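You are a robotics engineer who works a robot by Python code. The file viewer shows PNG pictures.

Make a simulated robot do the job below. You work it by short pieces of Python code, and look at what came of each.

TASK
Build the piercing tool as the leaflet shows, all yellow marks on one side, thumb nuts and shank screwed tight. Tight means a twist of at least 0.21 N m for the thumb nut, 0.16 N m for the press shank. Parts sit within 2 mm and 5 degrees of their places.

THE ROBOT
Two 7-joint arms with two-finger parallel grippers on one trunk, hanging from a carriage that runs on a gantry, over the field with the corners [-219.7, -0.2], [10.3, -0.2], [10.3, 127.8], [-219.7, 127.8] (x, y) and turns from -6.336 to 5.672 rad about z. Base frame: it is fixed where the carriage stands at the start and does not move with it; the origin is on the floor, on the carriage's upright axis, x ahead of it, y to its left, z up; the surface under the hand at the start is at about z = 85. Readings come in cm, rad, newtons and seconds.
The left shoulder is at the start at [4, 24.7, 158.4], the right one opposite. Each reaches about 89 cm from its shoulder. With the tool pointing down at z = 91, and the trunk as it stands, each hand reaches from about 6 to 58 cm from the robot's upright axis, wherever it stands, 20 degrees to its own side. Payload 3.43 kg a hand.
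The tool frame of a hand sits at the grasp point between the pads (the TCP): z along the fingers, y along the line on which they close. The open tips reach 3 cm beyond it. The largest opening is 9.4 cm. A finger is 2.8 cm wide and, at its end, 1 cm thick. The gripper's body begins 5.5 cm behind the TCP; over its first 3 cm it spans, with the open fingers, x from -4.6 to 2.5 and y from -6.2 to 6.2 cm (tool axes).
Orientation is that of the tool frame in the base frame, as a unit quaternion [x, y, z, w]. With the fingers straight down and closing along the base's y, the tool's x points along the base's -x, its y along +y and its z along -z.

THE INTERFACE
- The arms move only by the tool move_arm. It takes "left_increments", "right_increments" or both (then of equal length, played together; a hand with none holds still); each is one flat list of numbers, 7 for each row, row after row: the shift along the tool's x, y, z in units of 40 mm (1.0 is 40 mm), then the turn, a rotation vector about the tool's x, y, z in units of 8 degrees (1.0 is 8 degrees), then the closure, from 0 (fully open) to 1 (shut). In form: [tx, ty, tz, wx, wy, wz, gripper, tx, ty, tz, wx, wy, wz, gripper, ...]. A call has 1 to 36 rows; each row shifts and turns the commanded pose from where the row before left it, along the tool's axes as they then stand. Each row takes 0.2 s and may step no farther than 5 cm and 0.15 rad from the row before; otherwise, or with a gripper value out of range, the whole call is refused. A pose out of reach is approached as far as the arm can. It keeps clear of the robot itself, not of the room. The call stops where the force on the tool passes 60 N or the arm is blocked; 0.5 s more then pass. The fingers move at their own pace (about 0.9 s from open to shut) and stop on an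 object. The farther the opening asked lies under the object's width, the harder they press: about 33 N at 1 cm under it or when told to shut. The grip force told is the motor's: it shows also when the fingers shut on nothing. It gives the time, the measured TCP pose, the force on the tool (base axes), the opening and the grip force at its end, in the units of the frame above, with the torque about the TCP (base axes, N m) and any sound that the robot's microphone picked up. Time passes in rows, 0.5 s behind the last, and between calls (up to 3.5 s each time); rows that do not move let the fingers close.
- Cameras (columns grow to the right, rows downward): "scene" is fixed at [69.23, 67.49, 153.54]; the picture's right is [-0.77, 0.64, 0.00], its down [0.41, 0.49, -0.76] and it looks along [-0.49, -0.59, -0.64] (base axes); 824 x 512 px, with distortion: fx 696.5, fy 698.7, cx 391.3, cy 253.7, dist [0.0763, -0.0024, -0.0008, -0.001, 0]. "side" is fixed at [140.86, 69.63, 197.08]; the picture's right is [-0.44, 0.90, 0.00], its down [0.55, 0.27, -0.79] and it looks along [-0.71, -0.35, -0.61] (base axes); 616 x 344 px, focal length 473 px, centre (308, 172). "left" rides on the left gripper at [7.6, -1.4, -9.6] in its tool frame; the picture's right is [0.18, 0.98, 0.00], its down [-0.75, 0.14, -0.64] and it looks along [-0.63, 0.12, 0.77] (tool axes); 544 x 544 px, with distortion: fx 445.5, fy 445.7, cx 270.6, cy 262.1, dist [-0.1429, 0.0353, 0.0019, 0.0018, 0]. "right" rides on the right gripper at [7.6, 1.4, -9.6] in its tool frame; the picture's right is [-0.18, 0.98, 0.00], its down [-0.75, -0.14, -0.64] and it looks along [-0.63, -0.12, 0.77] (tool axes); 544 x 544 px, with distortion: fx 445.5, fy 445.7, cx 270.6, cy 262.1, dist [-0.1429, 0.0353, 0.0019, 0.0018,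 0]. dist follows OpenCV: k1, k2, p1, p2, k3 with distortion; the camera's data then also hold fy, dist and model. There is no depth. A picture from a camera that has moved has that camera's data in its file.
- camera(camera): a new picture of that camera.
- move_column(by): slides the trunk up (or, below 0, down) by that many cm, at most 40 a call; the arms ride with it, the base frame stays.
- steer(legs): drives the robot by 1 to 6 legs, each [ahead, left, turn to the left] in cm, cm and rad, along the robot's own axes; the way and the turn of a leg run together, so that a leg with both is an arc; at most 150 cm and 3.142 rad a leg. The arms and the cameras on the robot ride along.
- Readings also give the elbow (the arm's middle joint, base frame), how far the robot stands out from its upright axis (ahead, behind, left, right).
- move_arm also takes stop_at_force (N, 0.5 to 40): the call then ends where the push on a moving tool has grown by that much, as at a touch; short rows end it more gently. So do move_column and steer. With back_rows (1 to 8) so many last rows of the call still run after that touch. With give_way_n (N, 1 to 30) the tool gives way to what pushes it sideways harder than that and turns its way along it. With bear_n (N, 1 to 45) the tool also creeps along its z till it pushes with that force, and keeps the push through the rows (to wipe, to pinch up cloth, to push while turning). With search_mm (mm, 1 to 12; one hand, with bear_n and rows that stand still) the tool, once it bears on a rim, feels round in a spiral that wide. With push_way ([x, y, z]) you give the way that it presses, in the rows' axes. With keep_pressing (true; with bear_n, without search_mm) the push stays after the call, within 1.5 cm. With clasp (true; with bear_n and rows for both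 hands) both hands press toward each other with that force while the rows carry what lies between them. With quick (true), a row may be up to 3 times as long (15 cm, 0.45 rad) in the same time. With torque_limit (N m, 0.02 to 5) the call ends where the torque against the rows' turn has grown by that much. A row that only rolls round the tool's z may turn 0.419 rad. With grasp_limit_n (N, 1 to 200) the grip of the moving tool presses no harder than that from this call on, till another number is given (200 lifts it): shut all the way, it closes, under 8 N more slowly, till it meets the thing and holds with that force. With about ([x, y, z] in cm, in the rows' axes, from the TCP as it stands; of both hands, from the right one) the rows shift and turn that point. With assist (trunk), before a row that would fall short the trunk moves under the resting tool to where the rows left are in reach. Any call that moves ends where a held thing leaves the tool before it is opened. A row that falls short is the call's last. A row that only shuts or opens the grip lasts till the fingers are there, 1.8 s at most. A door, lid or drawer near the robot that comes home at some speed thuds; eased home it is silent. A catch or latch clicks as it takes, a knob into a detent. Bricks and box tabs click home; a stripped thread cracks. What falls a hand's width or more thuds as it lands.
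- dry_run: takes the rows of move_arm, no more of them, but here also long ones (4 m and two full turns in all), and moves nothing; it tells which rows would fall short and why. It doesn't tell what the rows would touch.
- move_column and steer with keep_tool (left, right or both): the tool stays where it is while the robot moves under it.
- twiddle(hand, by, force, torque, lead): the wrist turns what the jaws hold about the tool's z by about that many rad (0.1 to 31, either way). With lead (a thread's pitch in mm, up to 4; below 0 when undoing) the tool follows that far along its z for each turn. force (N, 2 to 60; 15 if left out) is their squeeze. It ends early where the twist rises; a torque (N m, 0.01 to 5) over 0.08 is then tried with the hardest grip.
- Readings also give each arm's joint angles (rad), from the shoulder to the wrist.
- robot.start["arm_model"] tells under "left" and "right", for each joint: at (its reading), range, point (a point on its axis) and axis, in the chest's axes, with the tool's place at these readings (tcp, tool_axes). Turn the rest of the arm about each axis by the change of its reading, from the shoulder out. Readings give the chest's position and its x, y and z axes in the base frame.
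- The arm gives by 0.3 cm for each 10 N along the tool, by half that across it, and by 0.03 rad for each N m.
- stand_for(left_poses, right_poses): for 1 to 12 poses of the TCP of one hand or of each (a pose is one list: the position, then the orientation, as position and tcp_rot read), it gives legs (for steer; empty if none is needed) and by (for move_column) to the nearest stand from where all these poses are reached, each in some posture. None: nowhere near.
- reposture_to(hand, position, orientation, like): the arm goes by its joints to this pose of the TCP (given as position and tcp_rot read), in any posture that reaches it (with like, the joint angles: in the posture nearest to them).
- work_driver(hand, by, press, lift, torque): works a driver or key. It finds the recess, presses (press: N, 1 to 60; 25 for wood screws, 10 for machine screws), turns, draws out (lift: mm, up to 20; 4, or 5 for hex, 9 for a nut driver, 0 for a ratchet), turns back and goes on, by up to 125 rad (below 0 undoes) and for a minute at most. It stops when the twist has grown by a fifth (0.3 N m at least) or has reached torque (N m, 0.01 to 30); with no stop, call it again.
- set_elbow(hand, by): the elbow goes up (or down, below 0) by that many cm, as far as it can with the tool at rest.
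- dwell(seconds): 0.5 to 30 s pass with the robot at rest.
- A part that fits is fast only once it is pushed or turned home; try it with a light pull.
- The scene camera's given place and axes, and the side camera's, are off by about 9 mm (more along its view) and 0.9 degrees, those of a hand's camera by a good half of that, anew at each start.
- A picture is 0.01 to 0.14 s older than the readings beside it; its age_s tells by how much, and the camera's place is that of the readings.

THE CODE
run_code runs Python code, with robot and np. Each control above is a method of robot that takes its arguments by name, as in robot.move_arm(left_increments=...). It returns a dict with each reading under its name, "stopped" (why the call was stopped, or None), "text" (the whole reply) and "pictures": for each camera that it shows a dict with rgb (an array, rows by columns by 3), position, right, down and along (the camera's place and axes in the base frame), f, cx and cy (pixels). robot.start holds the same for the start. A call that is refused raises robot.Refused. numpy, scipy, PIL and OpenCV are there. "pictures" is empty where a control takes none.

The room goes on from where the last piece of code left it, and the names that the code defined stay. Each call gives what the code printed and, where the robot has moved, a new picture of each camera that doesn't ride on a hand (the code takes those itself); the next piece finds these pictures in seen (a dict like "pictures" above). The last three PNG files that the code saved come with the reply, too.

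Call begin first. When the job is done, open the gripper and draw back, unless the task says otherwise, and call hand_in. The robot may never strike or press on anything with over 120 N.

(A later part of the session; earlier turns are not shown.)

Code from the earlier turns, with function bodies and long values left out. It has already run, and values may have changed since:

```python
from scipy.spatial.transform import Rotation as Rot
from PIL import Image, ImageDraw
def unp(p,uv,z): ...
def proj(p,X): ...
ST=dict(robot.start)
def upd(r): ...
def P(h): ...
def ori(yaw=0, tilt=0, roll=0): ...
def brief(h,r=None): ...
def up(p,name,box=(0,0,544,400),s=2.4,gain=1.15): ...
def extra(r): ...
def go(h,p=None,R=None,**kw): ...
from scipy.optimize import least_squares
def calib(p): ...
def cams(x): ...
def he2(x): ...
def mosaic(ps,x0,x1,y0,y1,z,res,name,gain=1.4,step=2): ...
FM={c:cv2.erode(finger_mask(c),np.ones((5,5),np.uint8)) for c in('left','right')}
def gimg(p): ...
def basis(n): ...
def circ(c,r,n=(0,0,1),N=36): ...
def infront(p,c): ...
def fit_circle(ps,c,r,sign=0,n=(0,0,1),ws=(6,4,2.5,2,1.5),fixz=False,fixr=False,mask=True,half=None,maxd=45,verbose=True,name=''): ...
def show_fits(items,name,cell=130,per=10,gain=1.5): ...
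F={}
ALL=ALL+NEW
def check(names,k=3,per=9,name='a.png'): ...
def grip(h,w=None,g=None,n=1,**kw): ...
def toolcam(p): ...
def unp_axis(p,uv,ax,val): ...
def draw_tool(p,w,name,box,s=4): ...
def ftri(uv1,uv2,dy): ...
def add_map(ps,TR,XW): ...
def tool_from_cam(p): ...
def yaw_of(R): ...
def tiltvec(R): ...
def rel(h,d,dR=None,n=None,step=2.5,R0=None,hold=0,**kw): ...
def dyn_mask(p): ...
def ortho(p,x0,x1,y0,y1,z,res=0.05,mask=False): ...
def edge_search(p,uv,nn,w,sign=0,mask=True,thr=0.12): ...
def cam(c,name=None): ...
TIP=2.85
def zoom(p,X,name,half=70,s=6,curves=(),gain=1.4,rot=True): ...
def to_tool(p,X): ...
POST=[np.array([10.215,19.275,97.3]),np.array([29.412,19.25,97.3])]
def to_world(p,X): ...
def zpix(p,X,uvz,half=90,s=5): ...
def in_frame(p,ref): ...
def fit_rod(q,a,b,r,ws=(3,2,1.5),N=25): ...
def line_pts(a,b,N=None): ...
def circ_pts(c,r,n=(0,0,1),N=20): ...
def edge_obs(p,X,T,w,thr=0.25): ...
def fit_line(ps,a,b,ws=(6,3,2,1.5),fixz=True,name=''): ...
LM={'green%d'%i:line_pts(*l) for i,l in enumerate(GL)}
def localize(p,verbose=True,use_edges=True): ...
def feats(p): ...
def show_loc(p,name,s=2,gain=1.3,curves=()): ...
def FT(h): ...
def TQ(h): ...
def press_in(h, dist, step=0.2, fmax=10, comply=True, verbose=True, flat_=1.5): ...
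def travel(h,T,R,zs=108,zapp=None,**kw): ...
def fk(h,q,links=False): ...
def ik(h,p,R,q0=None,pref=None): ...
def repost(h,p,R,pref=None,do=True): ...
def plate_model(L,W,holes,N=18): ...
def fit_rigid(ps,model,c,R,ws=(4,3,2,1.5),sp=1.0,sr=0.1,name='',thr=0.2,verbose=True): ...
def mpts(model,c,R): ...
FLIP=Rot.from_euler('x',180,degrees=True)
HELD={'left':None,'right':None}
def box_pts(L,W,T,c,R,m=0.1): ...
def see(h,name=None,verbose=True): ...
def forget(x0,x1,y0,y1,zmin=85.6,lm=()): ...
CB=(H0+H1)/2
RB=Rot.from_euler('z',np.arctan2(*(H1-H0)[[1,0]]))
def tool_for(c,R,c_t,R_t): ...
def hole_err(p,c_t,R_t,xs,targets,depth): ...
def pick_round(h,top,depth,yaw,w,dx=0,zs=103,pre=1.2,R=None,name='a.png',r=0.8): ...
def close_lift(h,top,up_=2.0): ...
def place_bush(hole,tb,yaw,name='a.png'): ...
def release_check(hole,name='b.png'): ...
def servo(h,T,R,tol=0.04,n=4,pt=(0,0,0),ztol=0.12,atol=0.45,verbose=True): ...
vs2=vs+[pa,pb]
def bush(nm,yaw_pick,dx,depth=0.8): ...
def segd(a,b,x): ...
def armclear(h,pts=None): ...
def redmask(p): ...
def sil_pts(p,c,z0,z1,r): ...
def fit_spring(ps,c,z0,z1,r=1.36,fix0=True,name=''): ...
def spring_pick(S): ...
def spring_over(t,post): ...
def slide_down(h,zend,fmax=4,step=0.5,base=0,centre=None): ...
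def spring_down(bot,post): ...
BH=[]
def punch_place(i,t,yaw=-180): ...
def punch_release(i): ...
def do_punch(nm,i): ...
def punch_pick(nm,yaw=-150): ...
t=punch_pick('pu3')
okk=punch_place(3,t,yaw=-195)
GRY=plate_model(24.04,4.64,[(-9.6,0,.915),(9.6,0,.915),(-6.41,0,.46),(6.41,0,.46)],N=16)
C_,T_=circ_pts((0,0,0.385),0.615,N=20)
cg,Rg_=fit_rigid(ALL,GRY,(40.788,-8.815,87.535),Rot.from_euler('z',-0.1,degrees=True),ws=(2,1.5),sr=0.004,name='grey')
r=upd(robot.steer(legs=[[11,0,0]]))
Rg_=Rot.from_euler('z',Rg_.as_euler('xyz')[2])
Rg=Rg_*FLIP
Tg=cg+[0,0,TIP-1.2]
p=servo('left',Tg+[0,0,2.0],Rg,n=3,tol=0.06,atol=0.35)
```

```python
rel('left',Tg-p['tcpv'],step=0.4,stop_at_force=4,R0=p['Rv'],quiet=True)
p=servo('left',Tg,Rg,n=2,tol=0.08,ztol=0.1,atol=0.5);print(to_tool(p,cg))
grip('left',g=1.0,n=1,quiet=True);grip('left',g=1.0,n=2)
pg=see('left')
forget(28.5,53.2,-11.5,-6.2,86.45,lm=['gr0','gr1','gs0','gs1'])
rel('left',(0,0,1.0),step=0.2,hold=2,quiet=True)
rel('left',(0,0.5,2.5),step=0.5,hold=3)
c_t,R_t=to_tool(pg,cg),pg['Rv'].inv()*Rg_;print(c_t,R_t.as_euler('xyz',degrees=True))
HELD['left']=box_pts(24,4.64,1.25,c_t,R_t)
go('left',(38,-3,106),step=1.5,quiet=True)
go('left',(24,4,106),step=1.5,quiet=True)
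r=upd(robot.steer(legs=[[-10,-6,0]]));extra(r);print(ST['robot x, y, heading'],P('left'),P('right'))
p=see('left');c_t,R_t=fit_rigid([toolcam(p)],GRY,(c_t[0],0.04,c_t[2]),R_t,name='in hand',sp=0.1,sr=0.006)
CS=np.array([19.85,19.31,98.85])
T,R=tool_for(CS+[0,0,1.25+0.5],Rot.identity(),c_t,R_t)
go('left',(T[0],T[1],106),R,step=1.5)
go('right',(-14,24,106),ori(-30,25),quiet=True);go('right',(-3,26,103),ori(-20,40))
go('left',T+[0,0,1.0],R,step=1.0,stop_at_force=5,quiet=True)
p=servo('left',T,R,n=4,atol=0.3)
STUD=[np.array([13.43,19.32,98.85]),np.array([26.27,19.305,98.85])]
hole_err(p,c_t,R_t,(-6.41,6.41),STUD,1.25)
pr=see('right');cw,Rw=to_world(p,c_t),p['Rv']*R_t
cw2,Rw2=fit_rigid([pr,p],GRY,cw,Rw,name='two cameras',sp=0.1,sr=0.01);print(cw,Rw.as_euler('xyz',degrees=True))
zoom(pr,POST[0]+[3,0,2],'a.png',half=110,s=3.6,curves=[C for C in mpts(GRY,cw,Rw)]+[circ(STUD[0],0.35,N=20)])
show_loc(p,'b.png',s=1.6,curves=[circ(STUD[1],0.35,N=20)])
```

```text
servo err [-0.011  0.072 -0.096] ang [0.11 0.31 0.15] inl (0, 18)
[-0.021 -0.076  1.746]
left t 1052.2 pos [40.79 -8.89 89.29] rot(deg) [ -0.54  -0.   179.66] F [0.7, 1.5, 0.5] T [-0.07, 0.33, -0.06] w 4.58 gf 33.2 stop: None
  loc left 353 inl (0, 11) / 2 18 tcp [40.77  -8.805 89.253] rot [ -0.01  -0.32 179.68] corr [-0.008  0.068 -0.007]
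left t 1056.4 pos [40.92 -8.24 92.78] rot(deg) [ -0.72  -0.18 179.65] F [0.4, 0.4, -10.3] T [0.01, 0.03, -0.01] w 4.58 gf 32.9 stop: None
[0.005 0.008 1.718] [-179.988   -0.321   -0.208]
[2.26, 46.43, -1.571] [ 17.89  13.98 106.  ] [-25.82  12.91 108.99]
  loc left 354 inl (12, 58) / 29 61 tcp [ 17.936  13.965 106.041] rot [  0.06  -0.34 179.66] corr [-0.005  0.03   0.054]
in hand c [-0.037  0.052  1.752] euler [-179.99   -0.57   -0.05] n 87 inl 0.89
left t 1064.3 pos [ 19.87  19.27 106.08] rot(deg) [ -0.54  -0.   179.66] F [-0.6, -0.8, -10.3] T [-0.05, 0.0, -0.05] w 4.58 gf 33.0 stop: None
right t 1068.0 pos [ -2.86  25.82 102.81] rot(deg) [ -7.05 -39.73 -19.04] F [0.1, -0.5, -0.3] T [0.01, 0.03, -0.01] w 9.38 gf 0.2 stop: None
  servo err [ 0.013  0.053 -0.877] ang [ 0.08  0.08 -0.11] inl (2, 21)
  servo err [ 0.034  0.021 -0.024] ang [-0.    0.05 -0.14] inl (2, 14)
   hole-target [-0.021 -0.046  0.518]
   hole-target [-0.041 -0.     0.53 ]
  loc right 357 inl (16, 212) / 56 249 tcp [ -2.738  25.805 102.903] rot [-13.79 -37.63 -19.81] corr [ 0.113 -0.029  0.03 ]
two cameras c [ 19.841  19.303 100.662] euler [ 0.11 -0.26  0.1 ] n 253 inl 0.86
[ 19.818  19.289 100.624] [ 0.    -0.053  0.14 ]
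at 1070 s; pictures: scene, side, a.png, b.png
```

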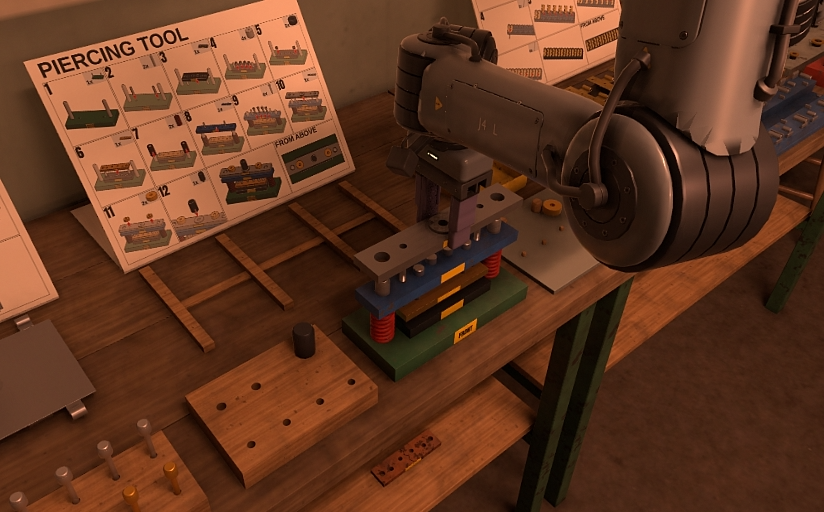

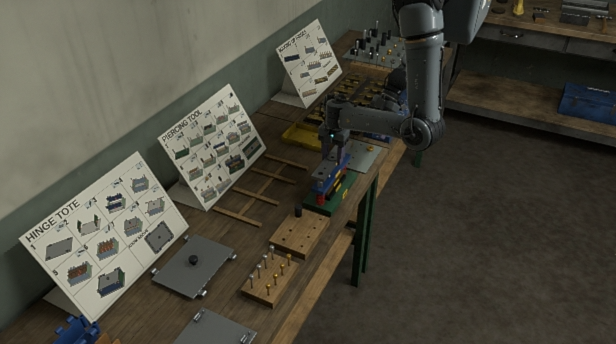

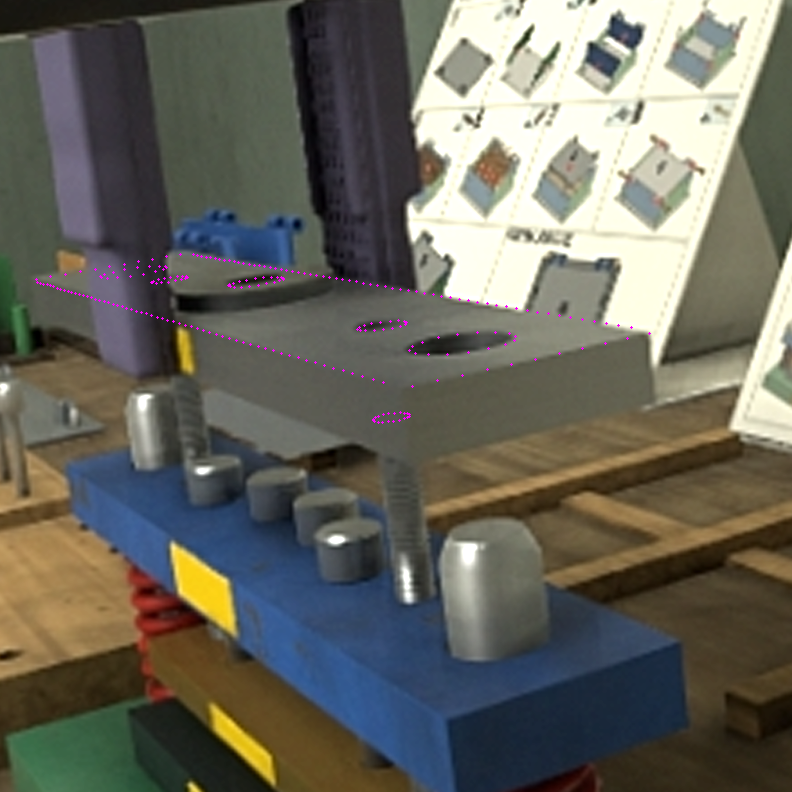

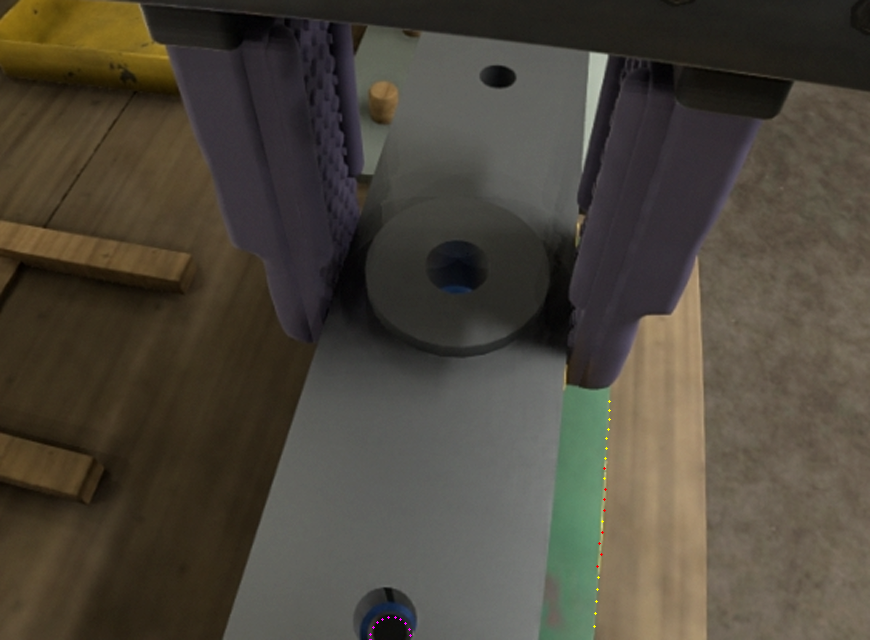

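```python
def press_plate(dist,step,base,dF=4,dT=0.15):
    done=0
    while done<dist-1e-6:
        f=FT('left');lat=np.zeros(2)
        if np.hypot(*f[:2])>1.8: lat=np.clip(f[:2]*0.012,-0.06,0.06)
        s=min(step,dist-done);r=rel('left',(lat[0],lat[1],-s),hold=3,quiet=True);done+=s
        print('   down %.2f'%done,P('left'),'F',FT('left'),'T',TQ('left'))
        if r['stopped'] or FT('left')[2]>base+dF or abs(TQ('left')[1])>dT: return False
    return True
okk=press_plate(1.2,0.15,-10.3)
if okk: okk=press_plate(1.8,0.2,-10.3)
p=see('left');print(okk,to_world(p,c_t))
pr=see('right');zoom(pr,POST[0]+[3,0,0],'a.png',half=110,s=3.2)
```

```text
down 0.15 [ 20.03  19.39 102.25] F [ 1.  -0.4 -9.9] T [0.01 0.01 0.01]
   down 0.30 [ 20.11  19.26 102.11] F [ 0.   0.  -9.9] T [-0.01 -0.01 -0.01]
   down 0.45 [ 20.04  19.44 101.9 ] F [-0.3  0.  -9.7] T [0.02 0.01 0.  ]
   down 0.60 [ 20.1   19.38 101.85] F [ 0.3 -0.3 -9.2] T [ 0.    0.03 -0.02]
   down 0.75 [ 20.    19.3  101.69] F [ -1.3  -0.5 -11.1] T [ 0.01  0.03 -0.01]
   down 0.90 [ 19.9   19.33 101.52] F [-1.2  0.5 -9.9] T [-0.02  0.09  0.02]
   down 1.05 [ 19.96  19.37 101.36] F [-1.8  0.9 -9.3] T [-0.02  0.08 -0.02]
   down 1.20 [ 19.91  19.37 101.31] F [-0.8  0.4 -9.2] T [-0.01  0.04  0.01]
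   down 0.20 [ 19.81  19.31 101.09] F [-2.3  0.1 -9.9] T [ 0.01 -0.01  0.  ]
   down 0.40 [ 19.97  19.41 100.76] F [ -3.    0.6 -10.4] T [-0.02  0.05  0.02]
   down 0.60 [ 19.85  19.52 100.73] F [-1.8 -1.1 -9.9] T [-0.03  0.07 -0.03]
   down 0.80 [ 19.85  19.48 100.44] F [-0.2 -1.  -9.8] T [-0.01  0.   -0.06]
   down 1.00 [ 19.94  19.38 100.14] F [ -0.2  -1.4 -10.2] T [ 0.01 -0.03 -0.04]
   down 1.20 [ 19.84  19.4  100.11] F [ -1.3   0.  -10.1] T [ 0.    0.03 -0.01]
   down 1.40 [19.99 19.28 99.89] F [-2.2 -0.8 -9. ] T [-0.02  0.07  0.02]
   down 1.60 [19.74 19.28 99.79] F [-4.9 -1.1 -7.8] T [ 0.01  0.1  -0.03]
   down 1.80 [19.84 19.3  99.34] F [-0.2 -1.2 -9.7] T [ 0.    0.   -0.05]
  loc left 358 inl (5, 43) / 12 48 tcp [19.797 19.329 99.35 ] rot [ -0.13  -0.55 179.95] corr [-0.     0.038 -0.007]
True [19.777 19.273 97.597]
  loc right 359 inl (15, 204) / 56 244 tcp [ -2.73   25.793 102.892] rot [-13.82 -37.62 -19.8 ] corr [ 0.056 -0.037 -0.016]
at 1086 s; pictures: scene, side, a.png
```

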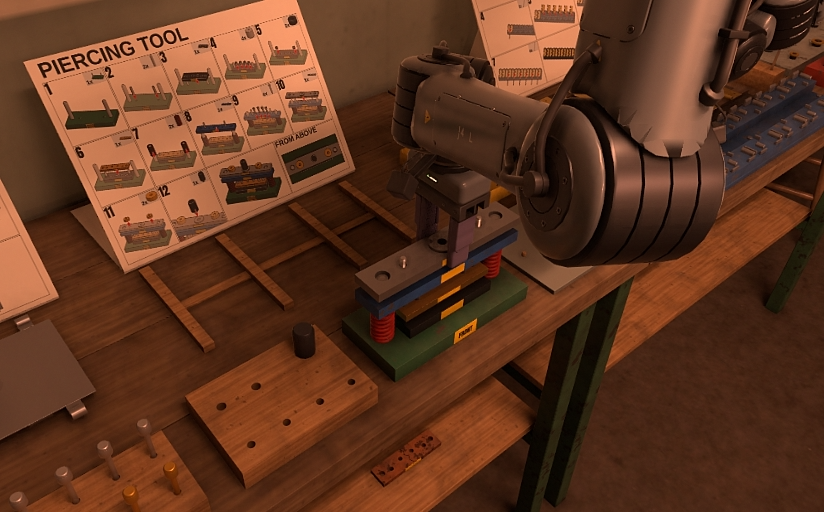

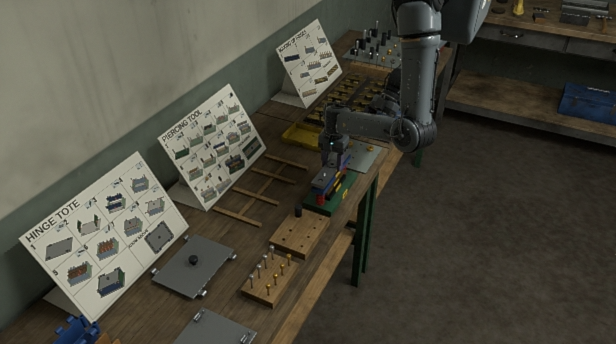

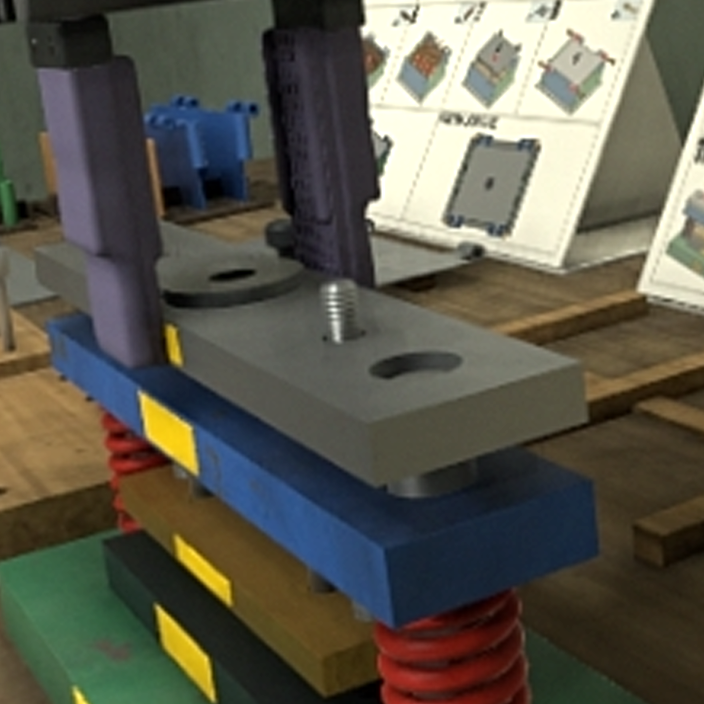

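```python
press_plate(0.9,0.12,-10.3,dF=8.5,dT=0.6)
p=see('left');print(to_world(p,c_t))
if FT('left')[2]>-2.5:
    grip('left',5.8,n=2);HELD['left']=None
    for k in [k for k in LM if k.startswith('blu_')]: LM.pop(k)
    rel('left',(0,0,3),step=0.8,stop_at_force=5,quiet=True);pa=see('left')
    pr=see('right')
    go('left',(20,19.3,108),quiet=True,step=2);grip('left',9.4,quiet=True);pb=see('left')
    go('left',(20,19,107),ori(-100),quiet=True);pc=see('left')
    cg2,Rg2=fit_rigid([pa,pb,pc,pr],GRY,(19.81,19.27,97.42),RB,ws=(4,3,2,1.5),name='grey placed')
    STUD=[fit_circle([pa,pb,pc],(19.85+x,19.31,98.7),0.385,0,ws=(3,2,1.5),name='stud',half=1)['c'] for x in(-6.42,6.42)]
    zoom(pc,cg2,'a.png',half=230,s=2.2,curves=mpts(GRY,cg2,Rg2))
for nm in('nu0','nu1'):
    F[nm]=fit_circle(vs2,F[nm]['c'],0.42,1,ws=(3,2,1.5),name=nm);fit_circle(vs2,F[nm]['c'],1.55,0,ws=(4,3,2,1.5),name=nm+' outer',half=1)
it=[]
for nm in('nu0','nu1'):
    c=F[nm]['c'];us=sorted([p for p in vs2 if infront(p,c) and 45<proj(p,c).min() and proj(p,c)[0]<500 and FM[p['cam']][tuple(np.clip(proj(p,c).astype(int),0,543)[::-1])]>0],key=lambda p:np.linalg.norm(p['position']-c))
    it+=[(p,[circ(c,0.42,N=12),circ(c,1.6,N=24),circ((c[0],c[1],85.92),1.6,N=24)]) for p in (us*5)[:5]]
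show_fits(it,'b.png',cell=220,per=5,gain=1.3)
```

```text
down 0.12 [19.8  19.43 99.35] F [-1.6  0.3 -8.9] T [ 0.03  0.03 -0.04]
   down 0.24 [19.8  19.45 99.31] F [-1.7 -1.7 -9.2] T [-0.08  0.03 -0.06]
   down 0.36 [19.74 19.37 99.27] F [-0.3 -0.9 -7.2] T [-0.02  0.04 -0.06]
   down 0.48 [19.73 19.37 99.26] F [ 1.  -0.2 -3.8] T [-0.04  0.05 -0.01]
   down 0.60 [19.73 19.36 99.26] F [ 1.   0.7 -0.1] T [0.   0.04 0.  ]
  loc left 360 inl (3, 41) / 7 51 tcp [19.769 19.328 99.166] rot [  -0.1    -0.5  -179.91] corr [ 0.003 -0.037 -0.033]
[19.747 19.273 97.414]
left t 1092.0 pos [19.72 19.37 99.27] rot(deg) [   0.9    -0.36 -180.  ] F [-0.6, -0.4, -0.9] T [-0.05, -0.01, 0.02] w 5.77 gf 0.1 stop: None
  loc left 361 inl (5, 91) / 20 100 tcp [ 19.809  19.342 101.833] rot [ -0.18  -0.52 179.95] corr [ 0.02   0.018 -0.037]
  loc right 362 inl (17, 137) / 60 149 tcp [ -2.708  25.78  102.899] rot [-13.79 -37.63 -19.85] corr [ 0.052 -0.04  -0.01 ]
  loc left 363 inl (20, 122) / 44 155 tcp [ 20.075  19.491 107.968] rot [  -0.12   -0.54 -179.57] corr [-0.03   0.    -0.052]
  loc left 364 inl (17, 29) / 35 35 tcp [ 19.831  18.937 106.768] rot [   0.14   -0.2  -100.07] corr [-0.022 -0.042 -0.002]
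grey placed c [19.853 19.311 97.415] euler [ 0.21 -0.2   0.01] n 646 inl 0.84
stud c [13.491 19.328 98.761] dia 0.755 views 3 med 0.015
stud c [26.28  19.345 98.684] dia 0.742 views 2 med 0.013
nu0 c [-10.43  22.97  87.5 ] dia 0.840 views 7 med 0.014
nu0 outer c [-10.445  22.93   87.55 ] dia 2.835 views 7 med 0.017
nu1 c [-9.606 14.316 87.442] dia 0.851 views 9 med 0.012
nu1 outer c [-9.607 14.299 87.438] dia 2.923 views 9 med 0.012
at 1099 s; pictures: scene, side, a.png, b.png
```

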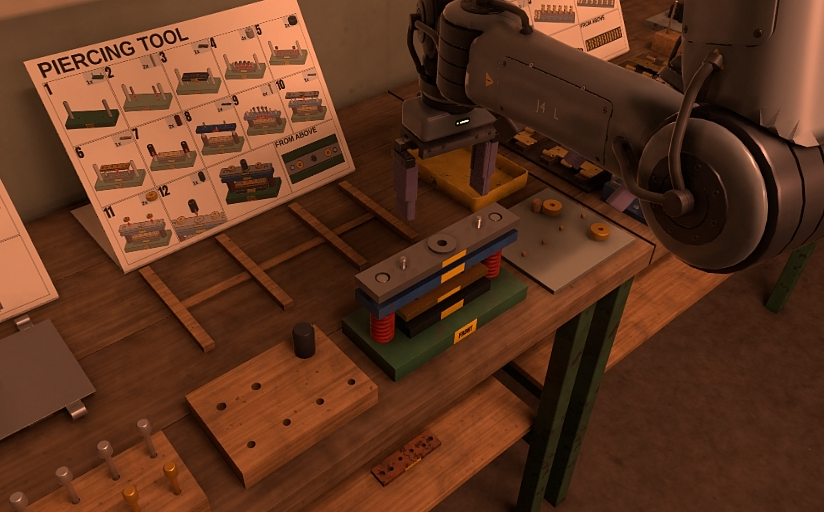

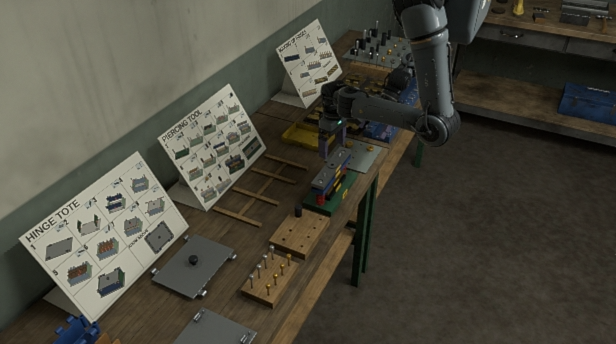

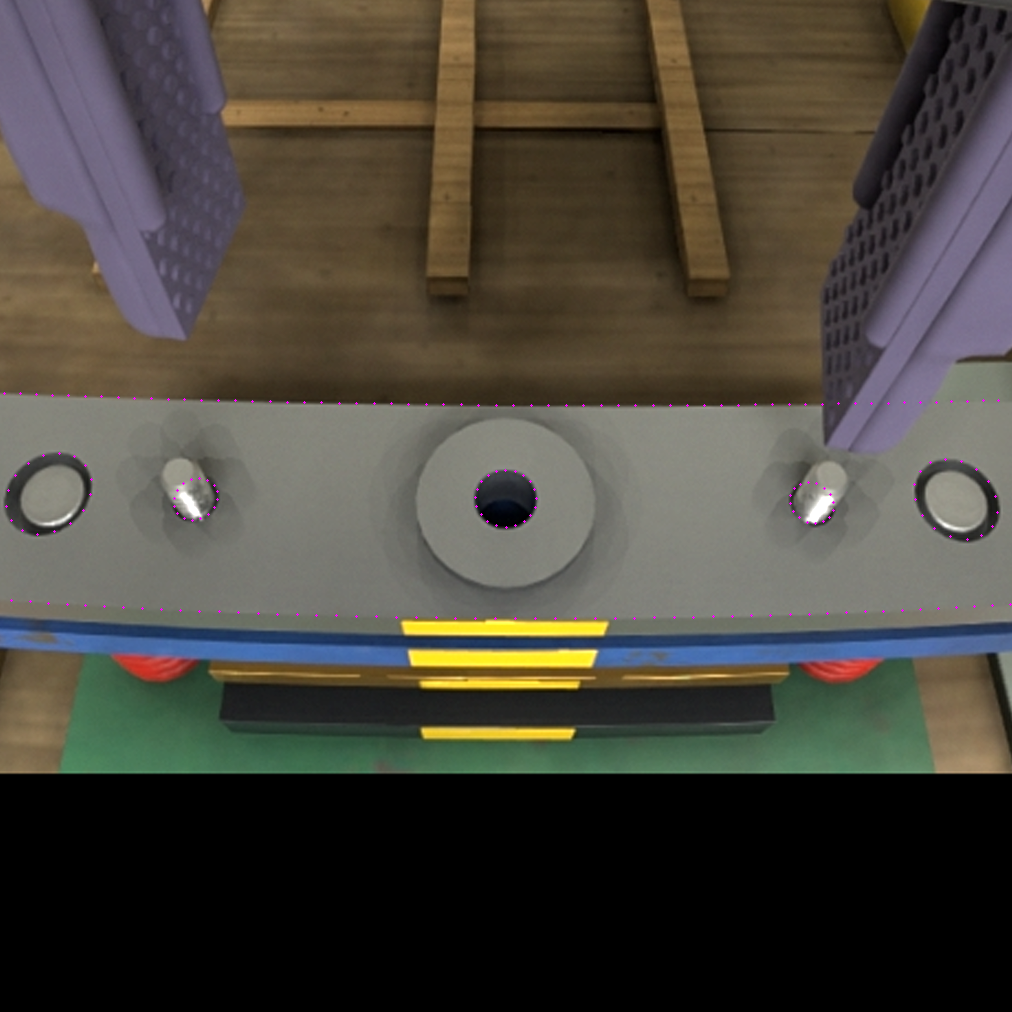

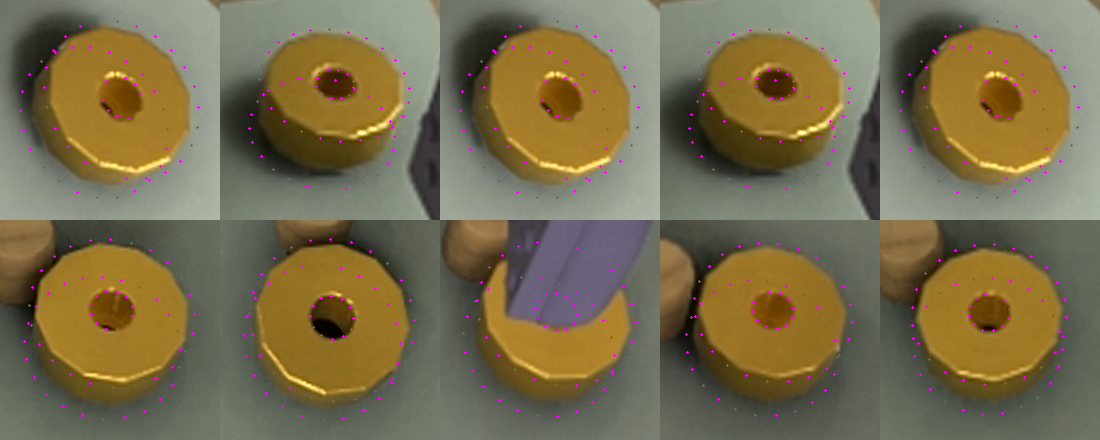

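```python
cg2=np.array([19.853,19.311,97.415]);Rg2=Rot.identity()
for k in GRY:
    if k in('e0','e1','e2','e3','h0','h1','c'): LM['gry_'+k]=(cg2+GRY[k][0],GRY[k][1])
go('right',(-14,22,108),ori(-40,20),quiet=True);go('right',(-24,12,110),ori(-80,10),quiet=True)
go('left',(20,19,108),ori(-110),quiet=True)
r=upd(robot.steer(legs=[[-1,-17,0]]));extra(r);print(ST['robot x, y, heading'],P('left'),P('right'),ST['left_joint angles'])
grip('left',5.0,quiet=True)
go('left',(-9,21,100),ori(-90),quiet=True);pn=see('left')
def nut_model(R_=1.49,rb=0.42):
    m={'b':circ_pts((0,0,0),rb,N=12)}
    for i in range(12):
        a,b=np.radians(30*i-15),np.radians(30*i+15)
        m['f%d'%i]=line_pts((R_*np.cos(a),R_*np.sin(a),-0.06),(R_*np.cos(b),R_*np.sin(b),-0.06),N=4)
    return m
def poly_phase(p,c,r,n=12):
    t=np.radians(np.arange(0,360,3.));C=c+r*np.c_[np.cos(t),np.sin(t),0*t]
    uv=proj(p,C);nn=proj(p,c+(C-c)*1.05)-uv;nn/=np.linalg.norm(nn,axis=1,keepdims=True)
    e,k,b=edge_search(p,uv,nn,4,0,False);X=unp(p,e,c[2])-c
    dv=(c-p['position'])[:2];dv/=np.linalg.norm(dv);k&=(np.c_[np.cos(t),np.sin(t)]@dv)>-0.1
    a=np.arctan2(X[k,1],X[k,0]);rr=np.hypot(X[k,0],X[k,1]);best=None
    for ph in np.radians(np.arange(0,360/n,3.)):
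        def f(x):
            Y=X[k,:2]-x[2:4];aa=np.arctan2(Y[:,1],Y[:,0]);d=(aa-x[0]+np.pi/n)%(2*np.pi/n)-np.pi/n
            return np.r_[np.hypot(*Y.T)*np.cos(d)-x[1],x[2:4]*0.1]
        s=least_squares(f,[ph,r,0,0],loss='cauchy',f_scale=0.015)
        if best is None or s.cost<best.cost: best=s
    print('  flat normal at %.1f deg, across flats %.3f'%(np.degrees(best.x[0])%(360/n),2*best.x[1]),best.x[2:]);return np.degrees(best.x[0])%(360/n)
PH={nm:poly_phase(pn,F[nm]['c']-[0,0,0.05],1.45) for nm in('nu0','nu1')}
up(pn,'a.png',s=2,gain=1.3)
```

```text
[-14.79, 47.75, -1.571] [  2.9   19.93 107.86] [-41.34  12.93 109.97] [-0.429, 0.058, -0.147, 2.028, -0.37, -1.592, 0.182]
  loc left 365 inl (23, 85) / 52 86 tcp [-8.912 20.827 99.966] rot [ -0.08  -0.24 -90.04] corr [-0.055  0.048 -0.004]
  flat normal at 10.0 deg, across flats 2.866 [-0.041 -0.044]
  flat normal at 7.6 deg, across flats 2.913 [ 0.001 -0.06 ]
at 1107 s; pictures: scene, side, a.png
```

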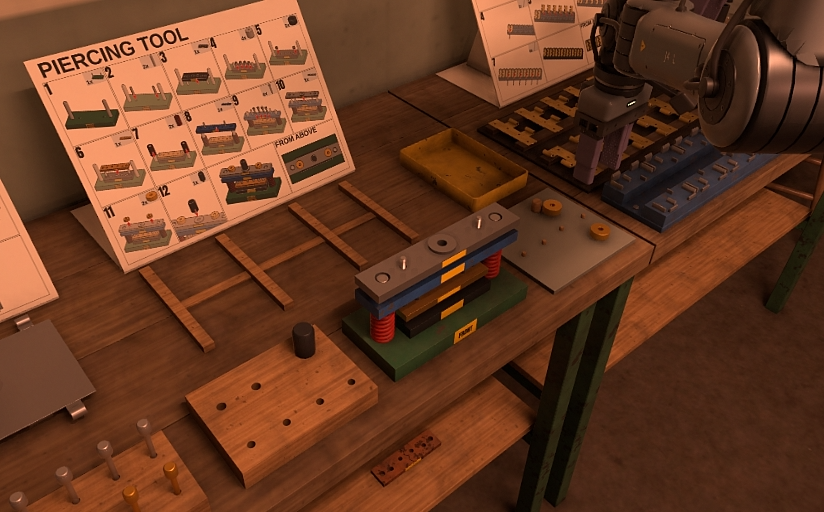

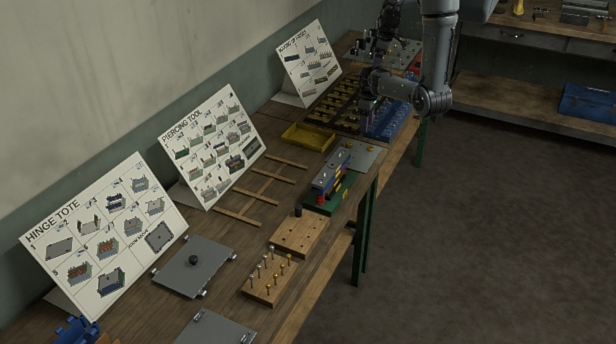

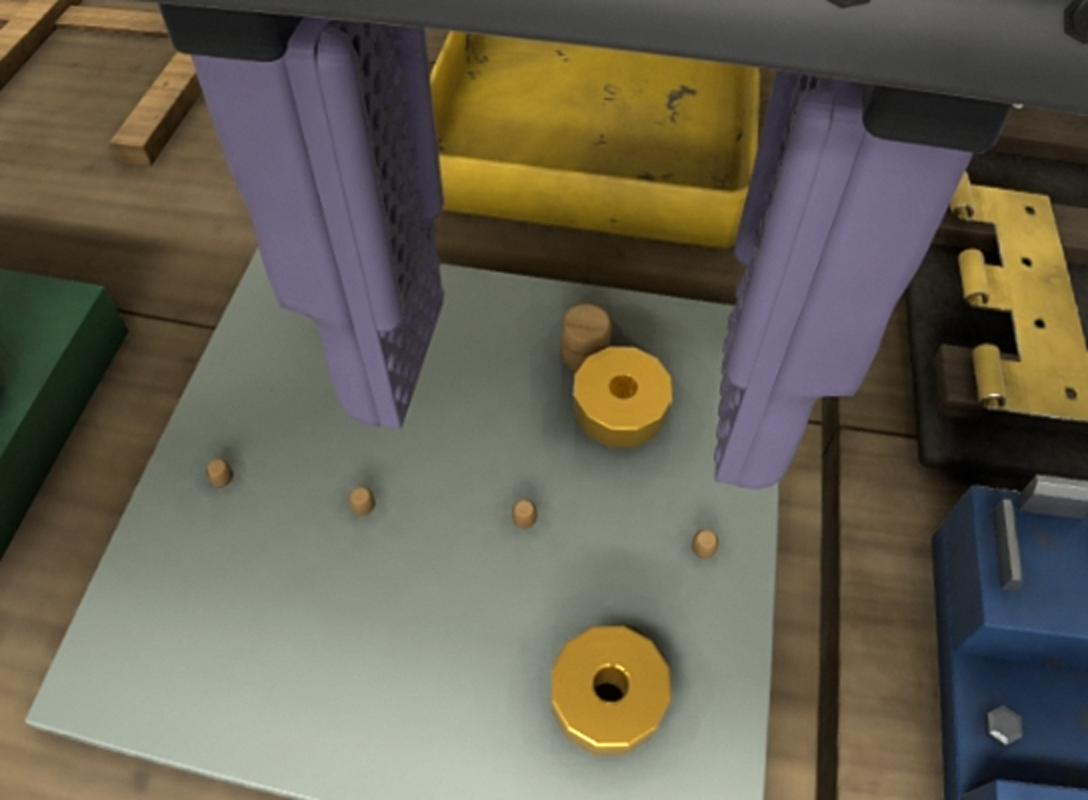

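```python
import inspect
p=see('left','a.png');brief('left');brief('right')
print(p['tcpv'])
zoom(p,F['nu0']['c'],'b.png',half=70,s=6)
import glob,os
print(sorted(glob.glob('*.png'),key=os.path.getmtime))
print(os.getcwd())
```

```text
loc left 366 inl (25, 86) / 52 86 tcp [-8.911 20.832 99.967] rot [ -0.09  -0.24 -90.05] corr [-0.054  0.053 -0.003]
left t 1107.3 pos [-8.92 20.82 99.93] rot(deg) [  0.13  -0.25 -90.08] F [0.6, -0.5, -0.7] T [0.03, -0.01, -0.01] w 4.94 gf 0.1 stop: None
right t 1107.3 pos [-41.21  12.86 109.89] rot(deg) [ -6.61  -8.23 -80.02] F [0.3, 0.5, -0.7] T [0.02, 0.03, -0.01] w 9.38 gf 0.1 stop: None
[-8.911 20.832 99.967]
['left.png', 'right.png', 'c.png', 'a.png', 'b.png']
/workdir/runs/start0
at 1107 s; pictures: a.png, b.png
```

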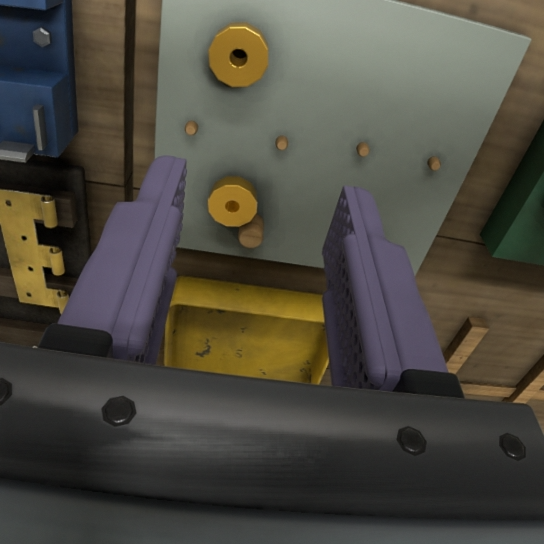

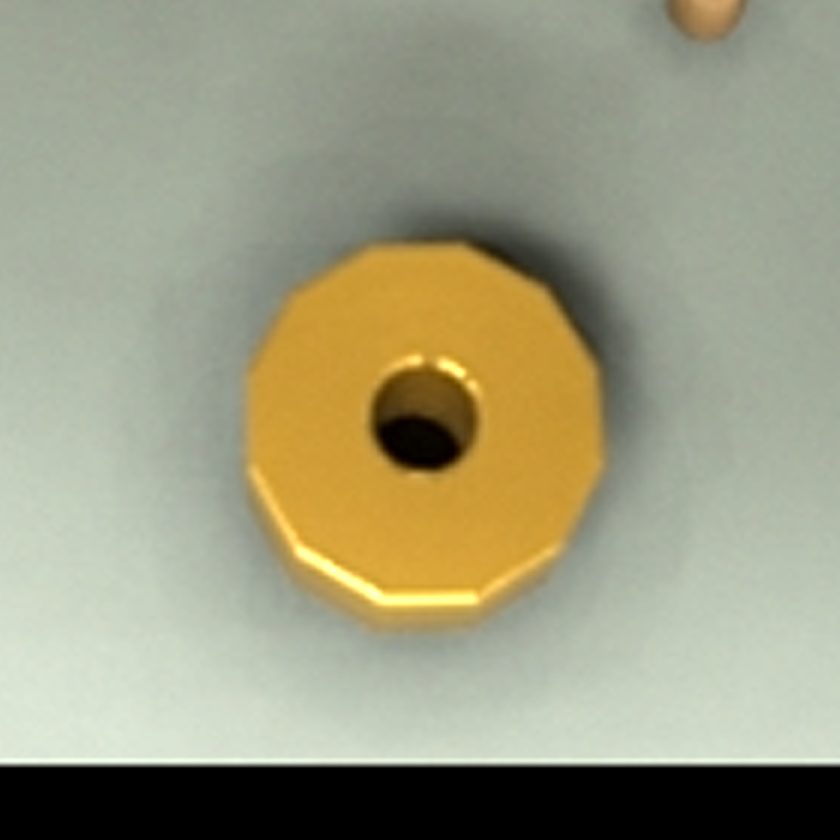

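```python
h='left'
top=np.array([-10.435,22.96,87.49])
R=ori(-80)
T=top+[0,0,TIP-1.2]-R.apply([0,0.04,0])
go(h,T+[0,0,3.5],R,step=1.5,stop_at_force=6)
p=servo(h,T+[0,0,1.8],R,n=3,tol=0.05)
f=fit_circle([p],top,0.42,sign=0,fixz=True,name='bore')
Image.fromarray(p['rgb']).save('a.png')
zoom(p,top,'b.png',half=90,s=5,curves=[circ(top,0.42),circ(top,1.45)])
```

```text
left t 1111.0 pos [-10.7   23.02  92.79] rot(deg) [ -0.25   0.12 -79.7 ] F [-1.2, -0.6, 0.6] T [0.01, 0.02, 0.01] w 4.94 gf 0.0 stop: None
  servo err [ 0.15  -0.009 -1.815] ang [ 0.11 -0.13 -0.33] inl (6, 26)
  servo err [-0.011  0.06  -0.159] ang [ 0.05 -0.14 -0.34] inl (3, 15)
  servo err [-0.031  0.013  0.047] ang [ 0.08 -0.11 -0.3 ] inl (0, 13)
bore c [-10.485  22.981  87.49 ] dia 0.850 views 1 med 0.005
at 1112 s; pictures: scene, side, a.png, b.png
```

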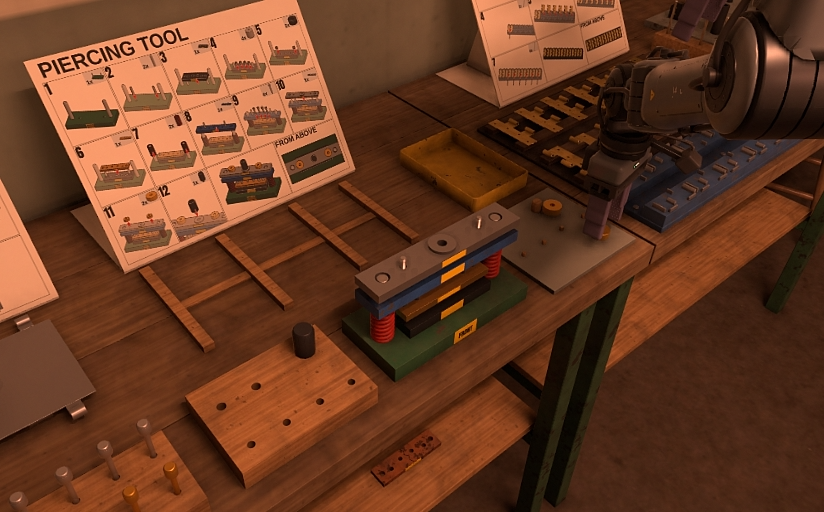

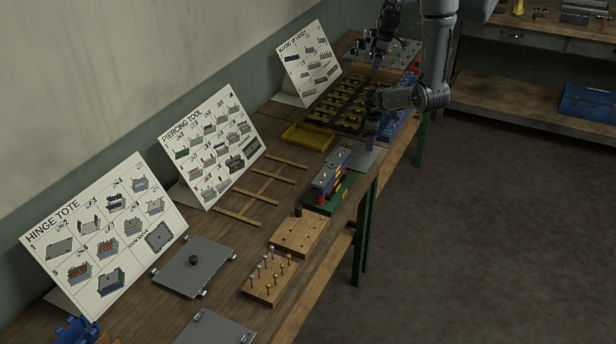

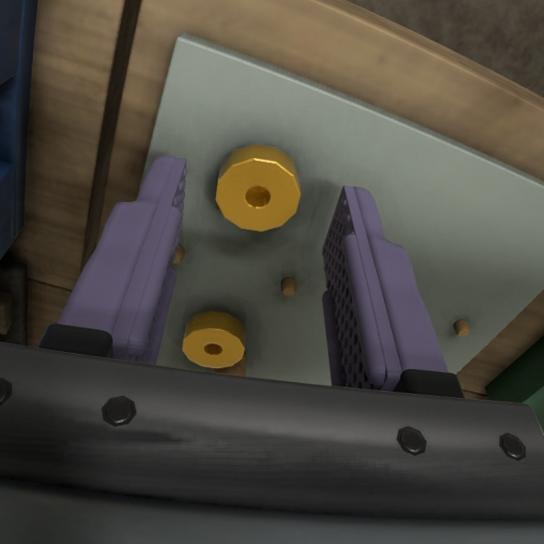

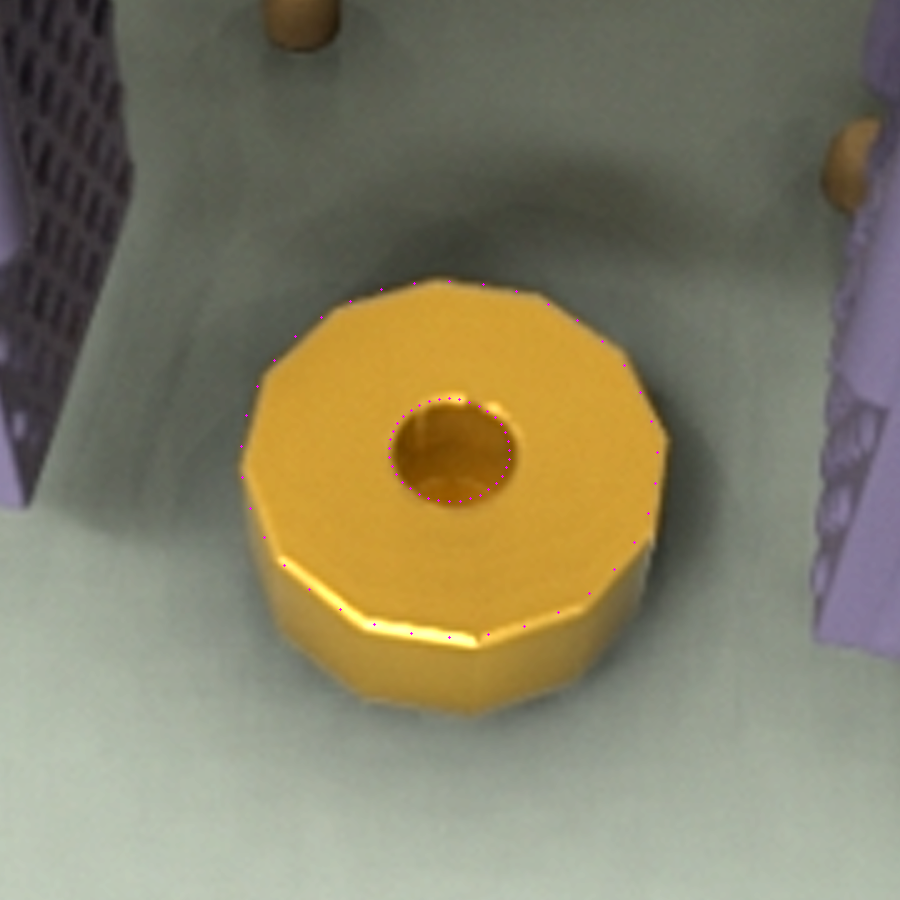

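```python
def nut_in_tool(p,c0,name='nut'):
    f=fit_circle([p],c0,0.425,sign=0,fixz=True,name=name+' bore')
    return f['c'],to_tool(p,f['c'])
c,t=nut_in_tool(p,top);print(t,p['tcpv'],P(h))
d=p['Rv'].apply(t-np.array([0,0.04,TIP-1.2]))
print(d)
rel(h,d,step=0.4,stop_at_force=4,R0=p['Rv'])
p=see(h)
c,t=nut_in_tool(p,c);print(t,p['tcpv'],P(h))
Image.fromarray(p['rgb']).save('a.png')
zoom(p,top,'b.png',half=90,s=5,curves=[circ(c,0.42),circ(c,1.45),circ(c-[0,0,1.59],1.45)])
```

```text
nut bore c [-10.485  22.981  87.49 ] dia 0.850 views 1 med 0.005
[ 0.051 -0.026  3.403] [-10.444  22.94   90.893] [-10.4   22.98  90.95]
[-0.077  0.036 -1.753]
left t 1113.7 pos [-10.49  23.1   89.16] rot(deg) [ -0.12   0.   -79.7 ] F [0.8, -0.3, 0.2] T [-0.01, -0.03, -0.05] w 4.94 gf 0.2 stop: None
  loc left 370 inl (0, 11) / 0 11 tcp [-10.53   23.046  89.102] rot [ -0.06   0.12 -79.64] corr [-0.01  -0.    -0.013]
nut bore c [-10.493  23.001  87.49 ] dia 0.846 views 1 med 0.005
[-0.05   0.032  1.612] [-10.53   23.046  89.102] [-10.49  23.1   89.16]
at 1114 s; pictures: scene, side, a.png, b.png
```

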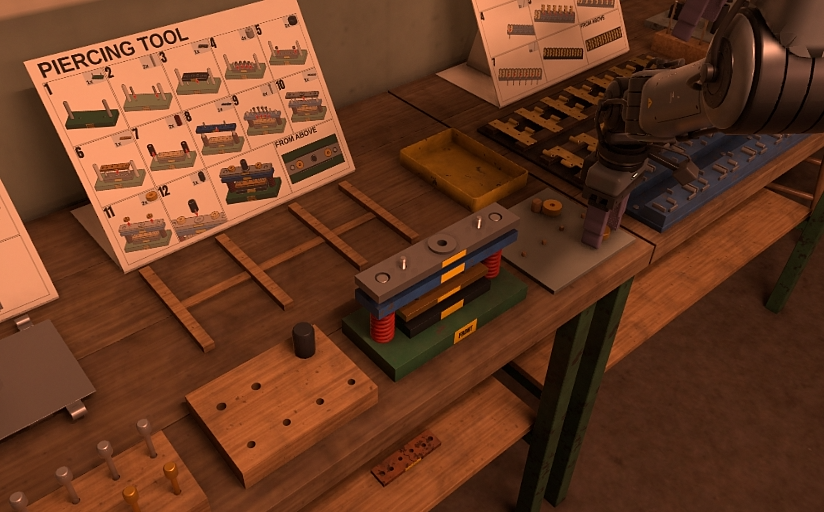

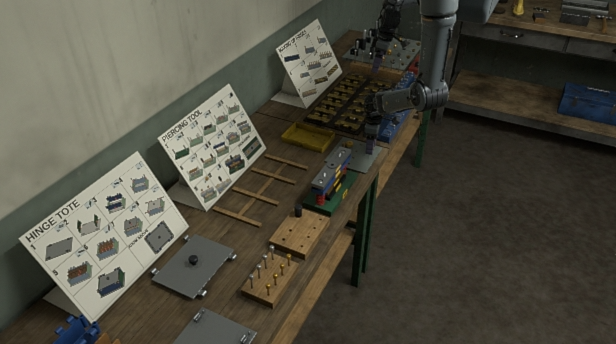

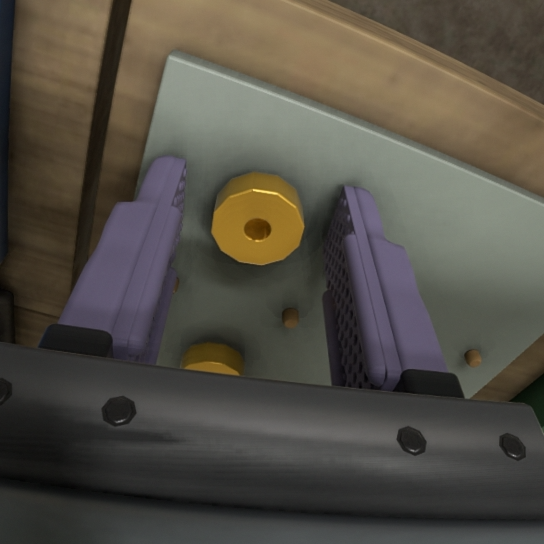

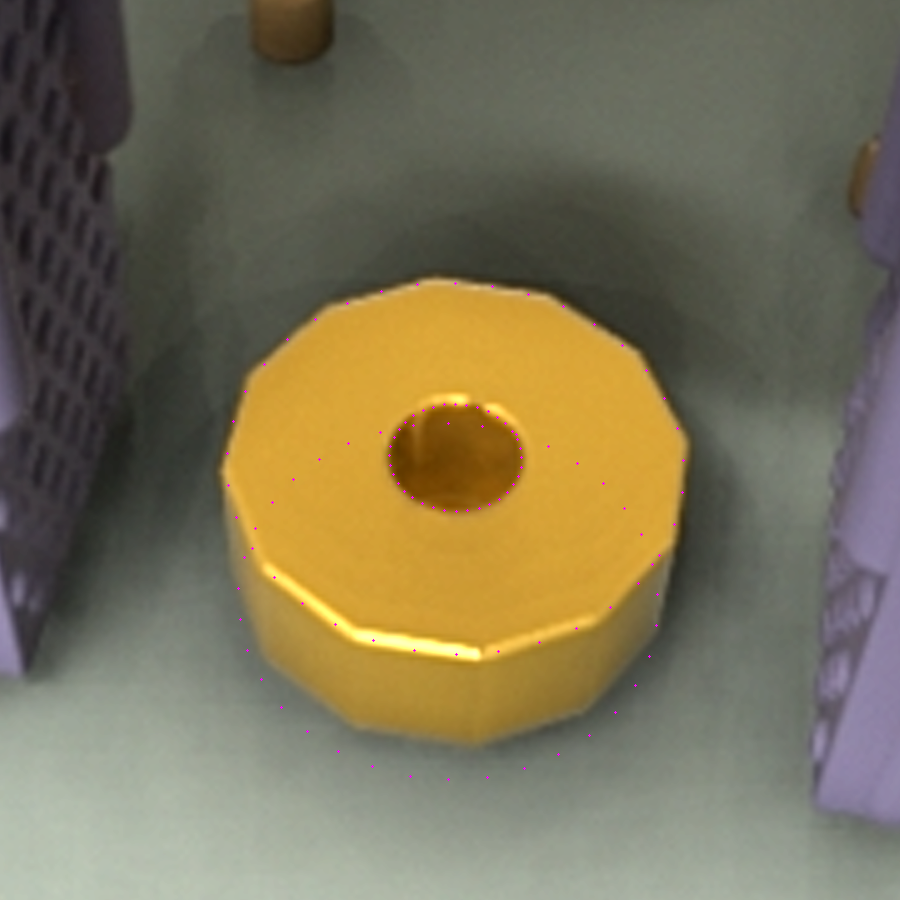

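```python
grip(h,g=1.0,n=1,quiet=True);grip(h,g=1.0,n=2)
pg=see(h,verbose=False);c,t=nut_in_tool(pg,c);print('in tool',t)
NUT_T=t.copy()
rel(h,(0,0,2.5),step=0.5,hold=2)
p=see(h)
Image.fromarray(p['rgb']).save('a.png')
q=toolcam(p)
f=fit_circle([q],NUT_T,0.425,sign=0,fixz=True,mask=False,name='held bore')
zoom(q,NUT_T,'b.png',half=90,s=5,curves=[circ(f['c'],0.42),circ(f['c'],1.45),circ(f['c']+[0,0,1.15],1.45)])
```

```text
left t 1115.1 pos [-10.49  23.1   89.17] rot(deg) [ -0.12   0.   -79.7 ] F [0.0, -0.5, 0.2] T [-0.01, 0.02, -0.01] w 2.92 gf 32.9 stop: None
nut bore c [-10.494  22.998  87.49 ] dia 0.847 views 1 med 0.005
in tool [-0.052  0.03   1.617]
left t 1116.6 pos [-10.53  23.2   91.54] rot(deg) [  0.     0.12 -79.7 ] F [0.8, -0.3, -0.2] T [0.03, 0.0, 0.02] w 2.92 gf 32.7 stop: None
  loc left 372 inl (1, 25) / 5 25 tcp [-10.477  23.039  91.59 ] rot [ -0.01   0.07 -79.66] corr [0.011 0.002 0.018]
held bore c [-0.053  0.029  1.617] dia 0.849 views 1 med 0.004
at 1117 s; pictures: scene, side, a.png, b.png
```

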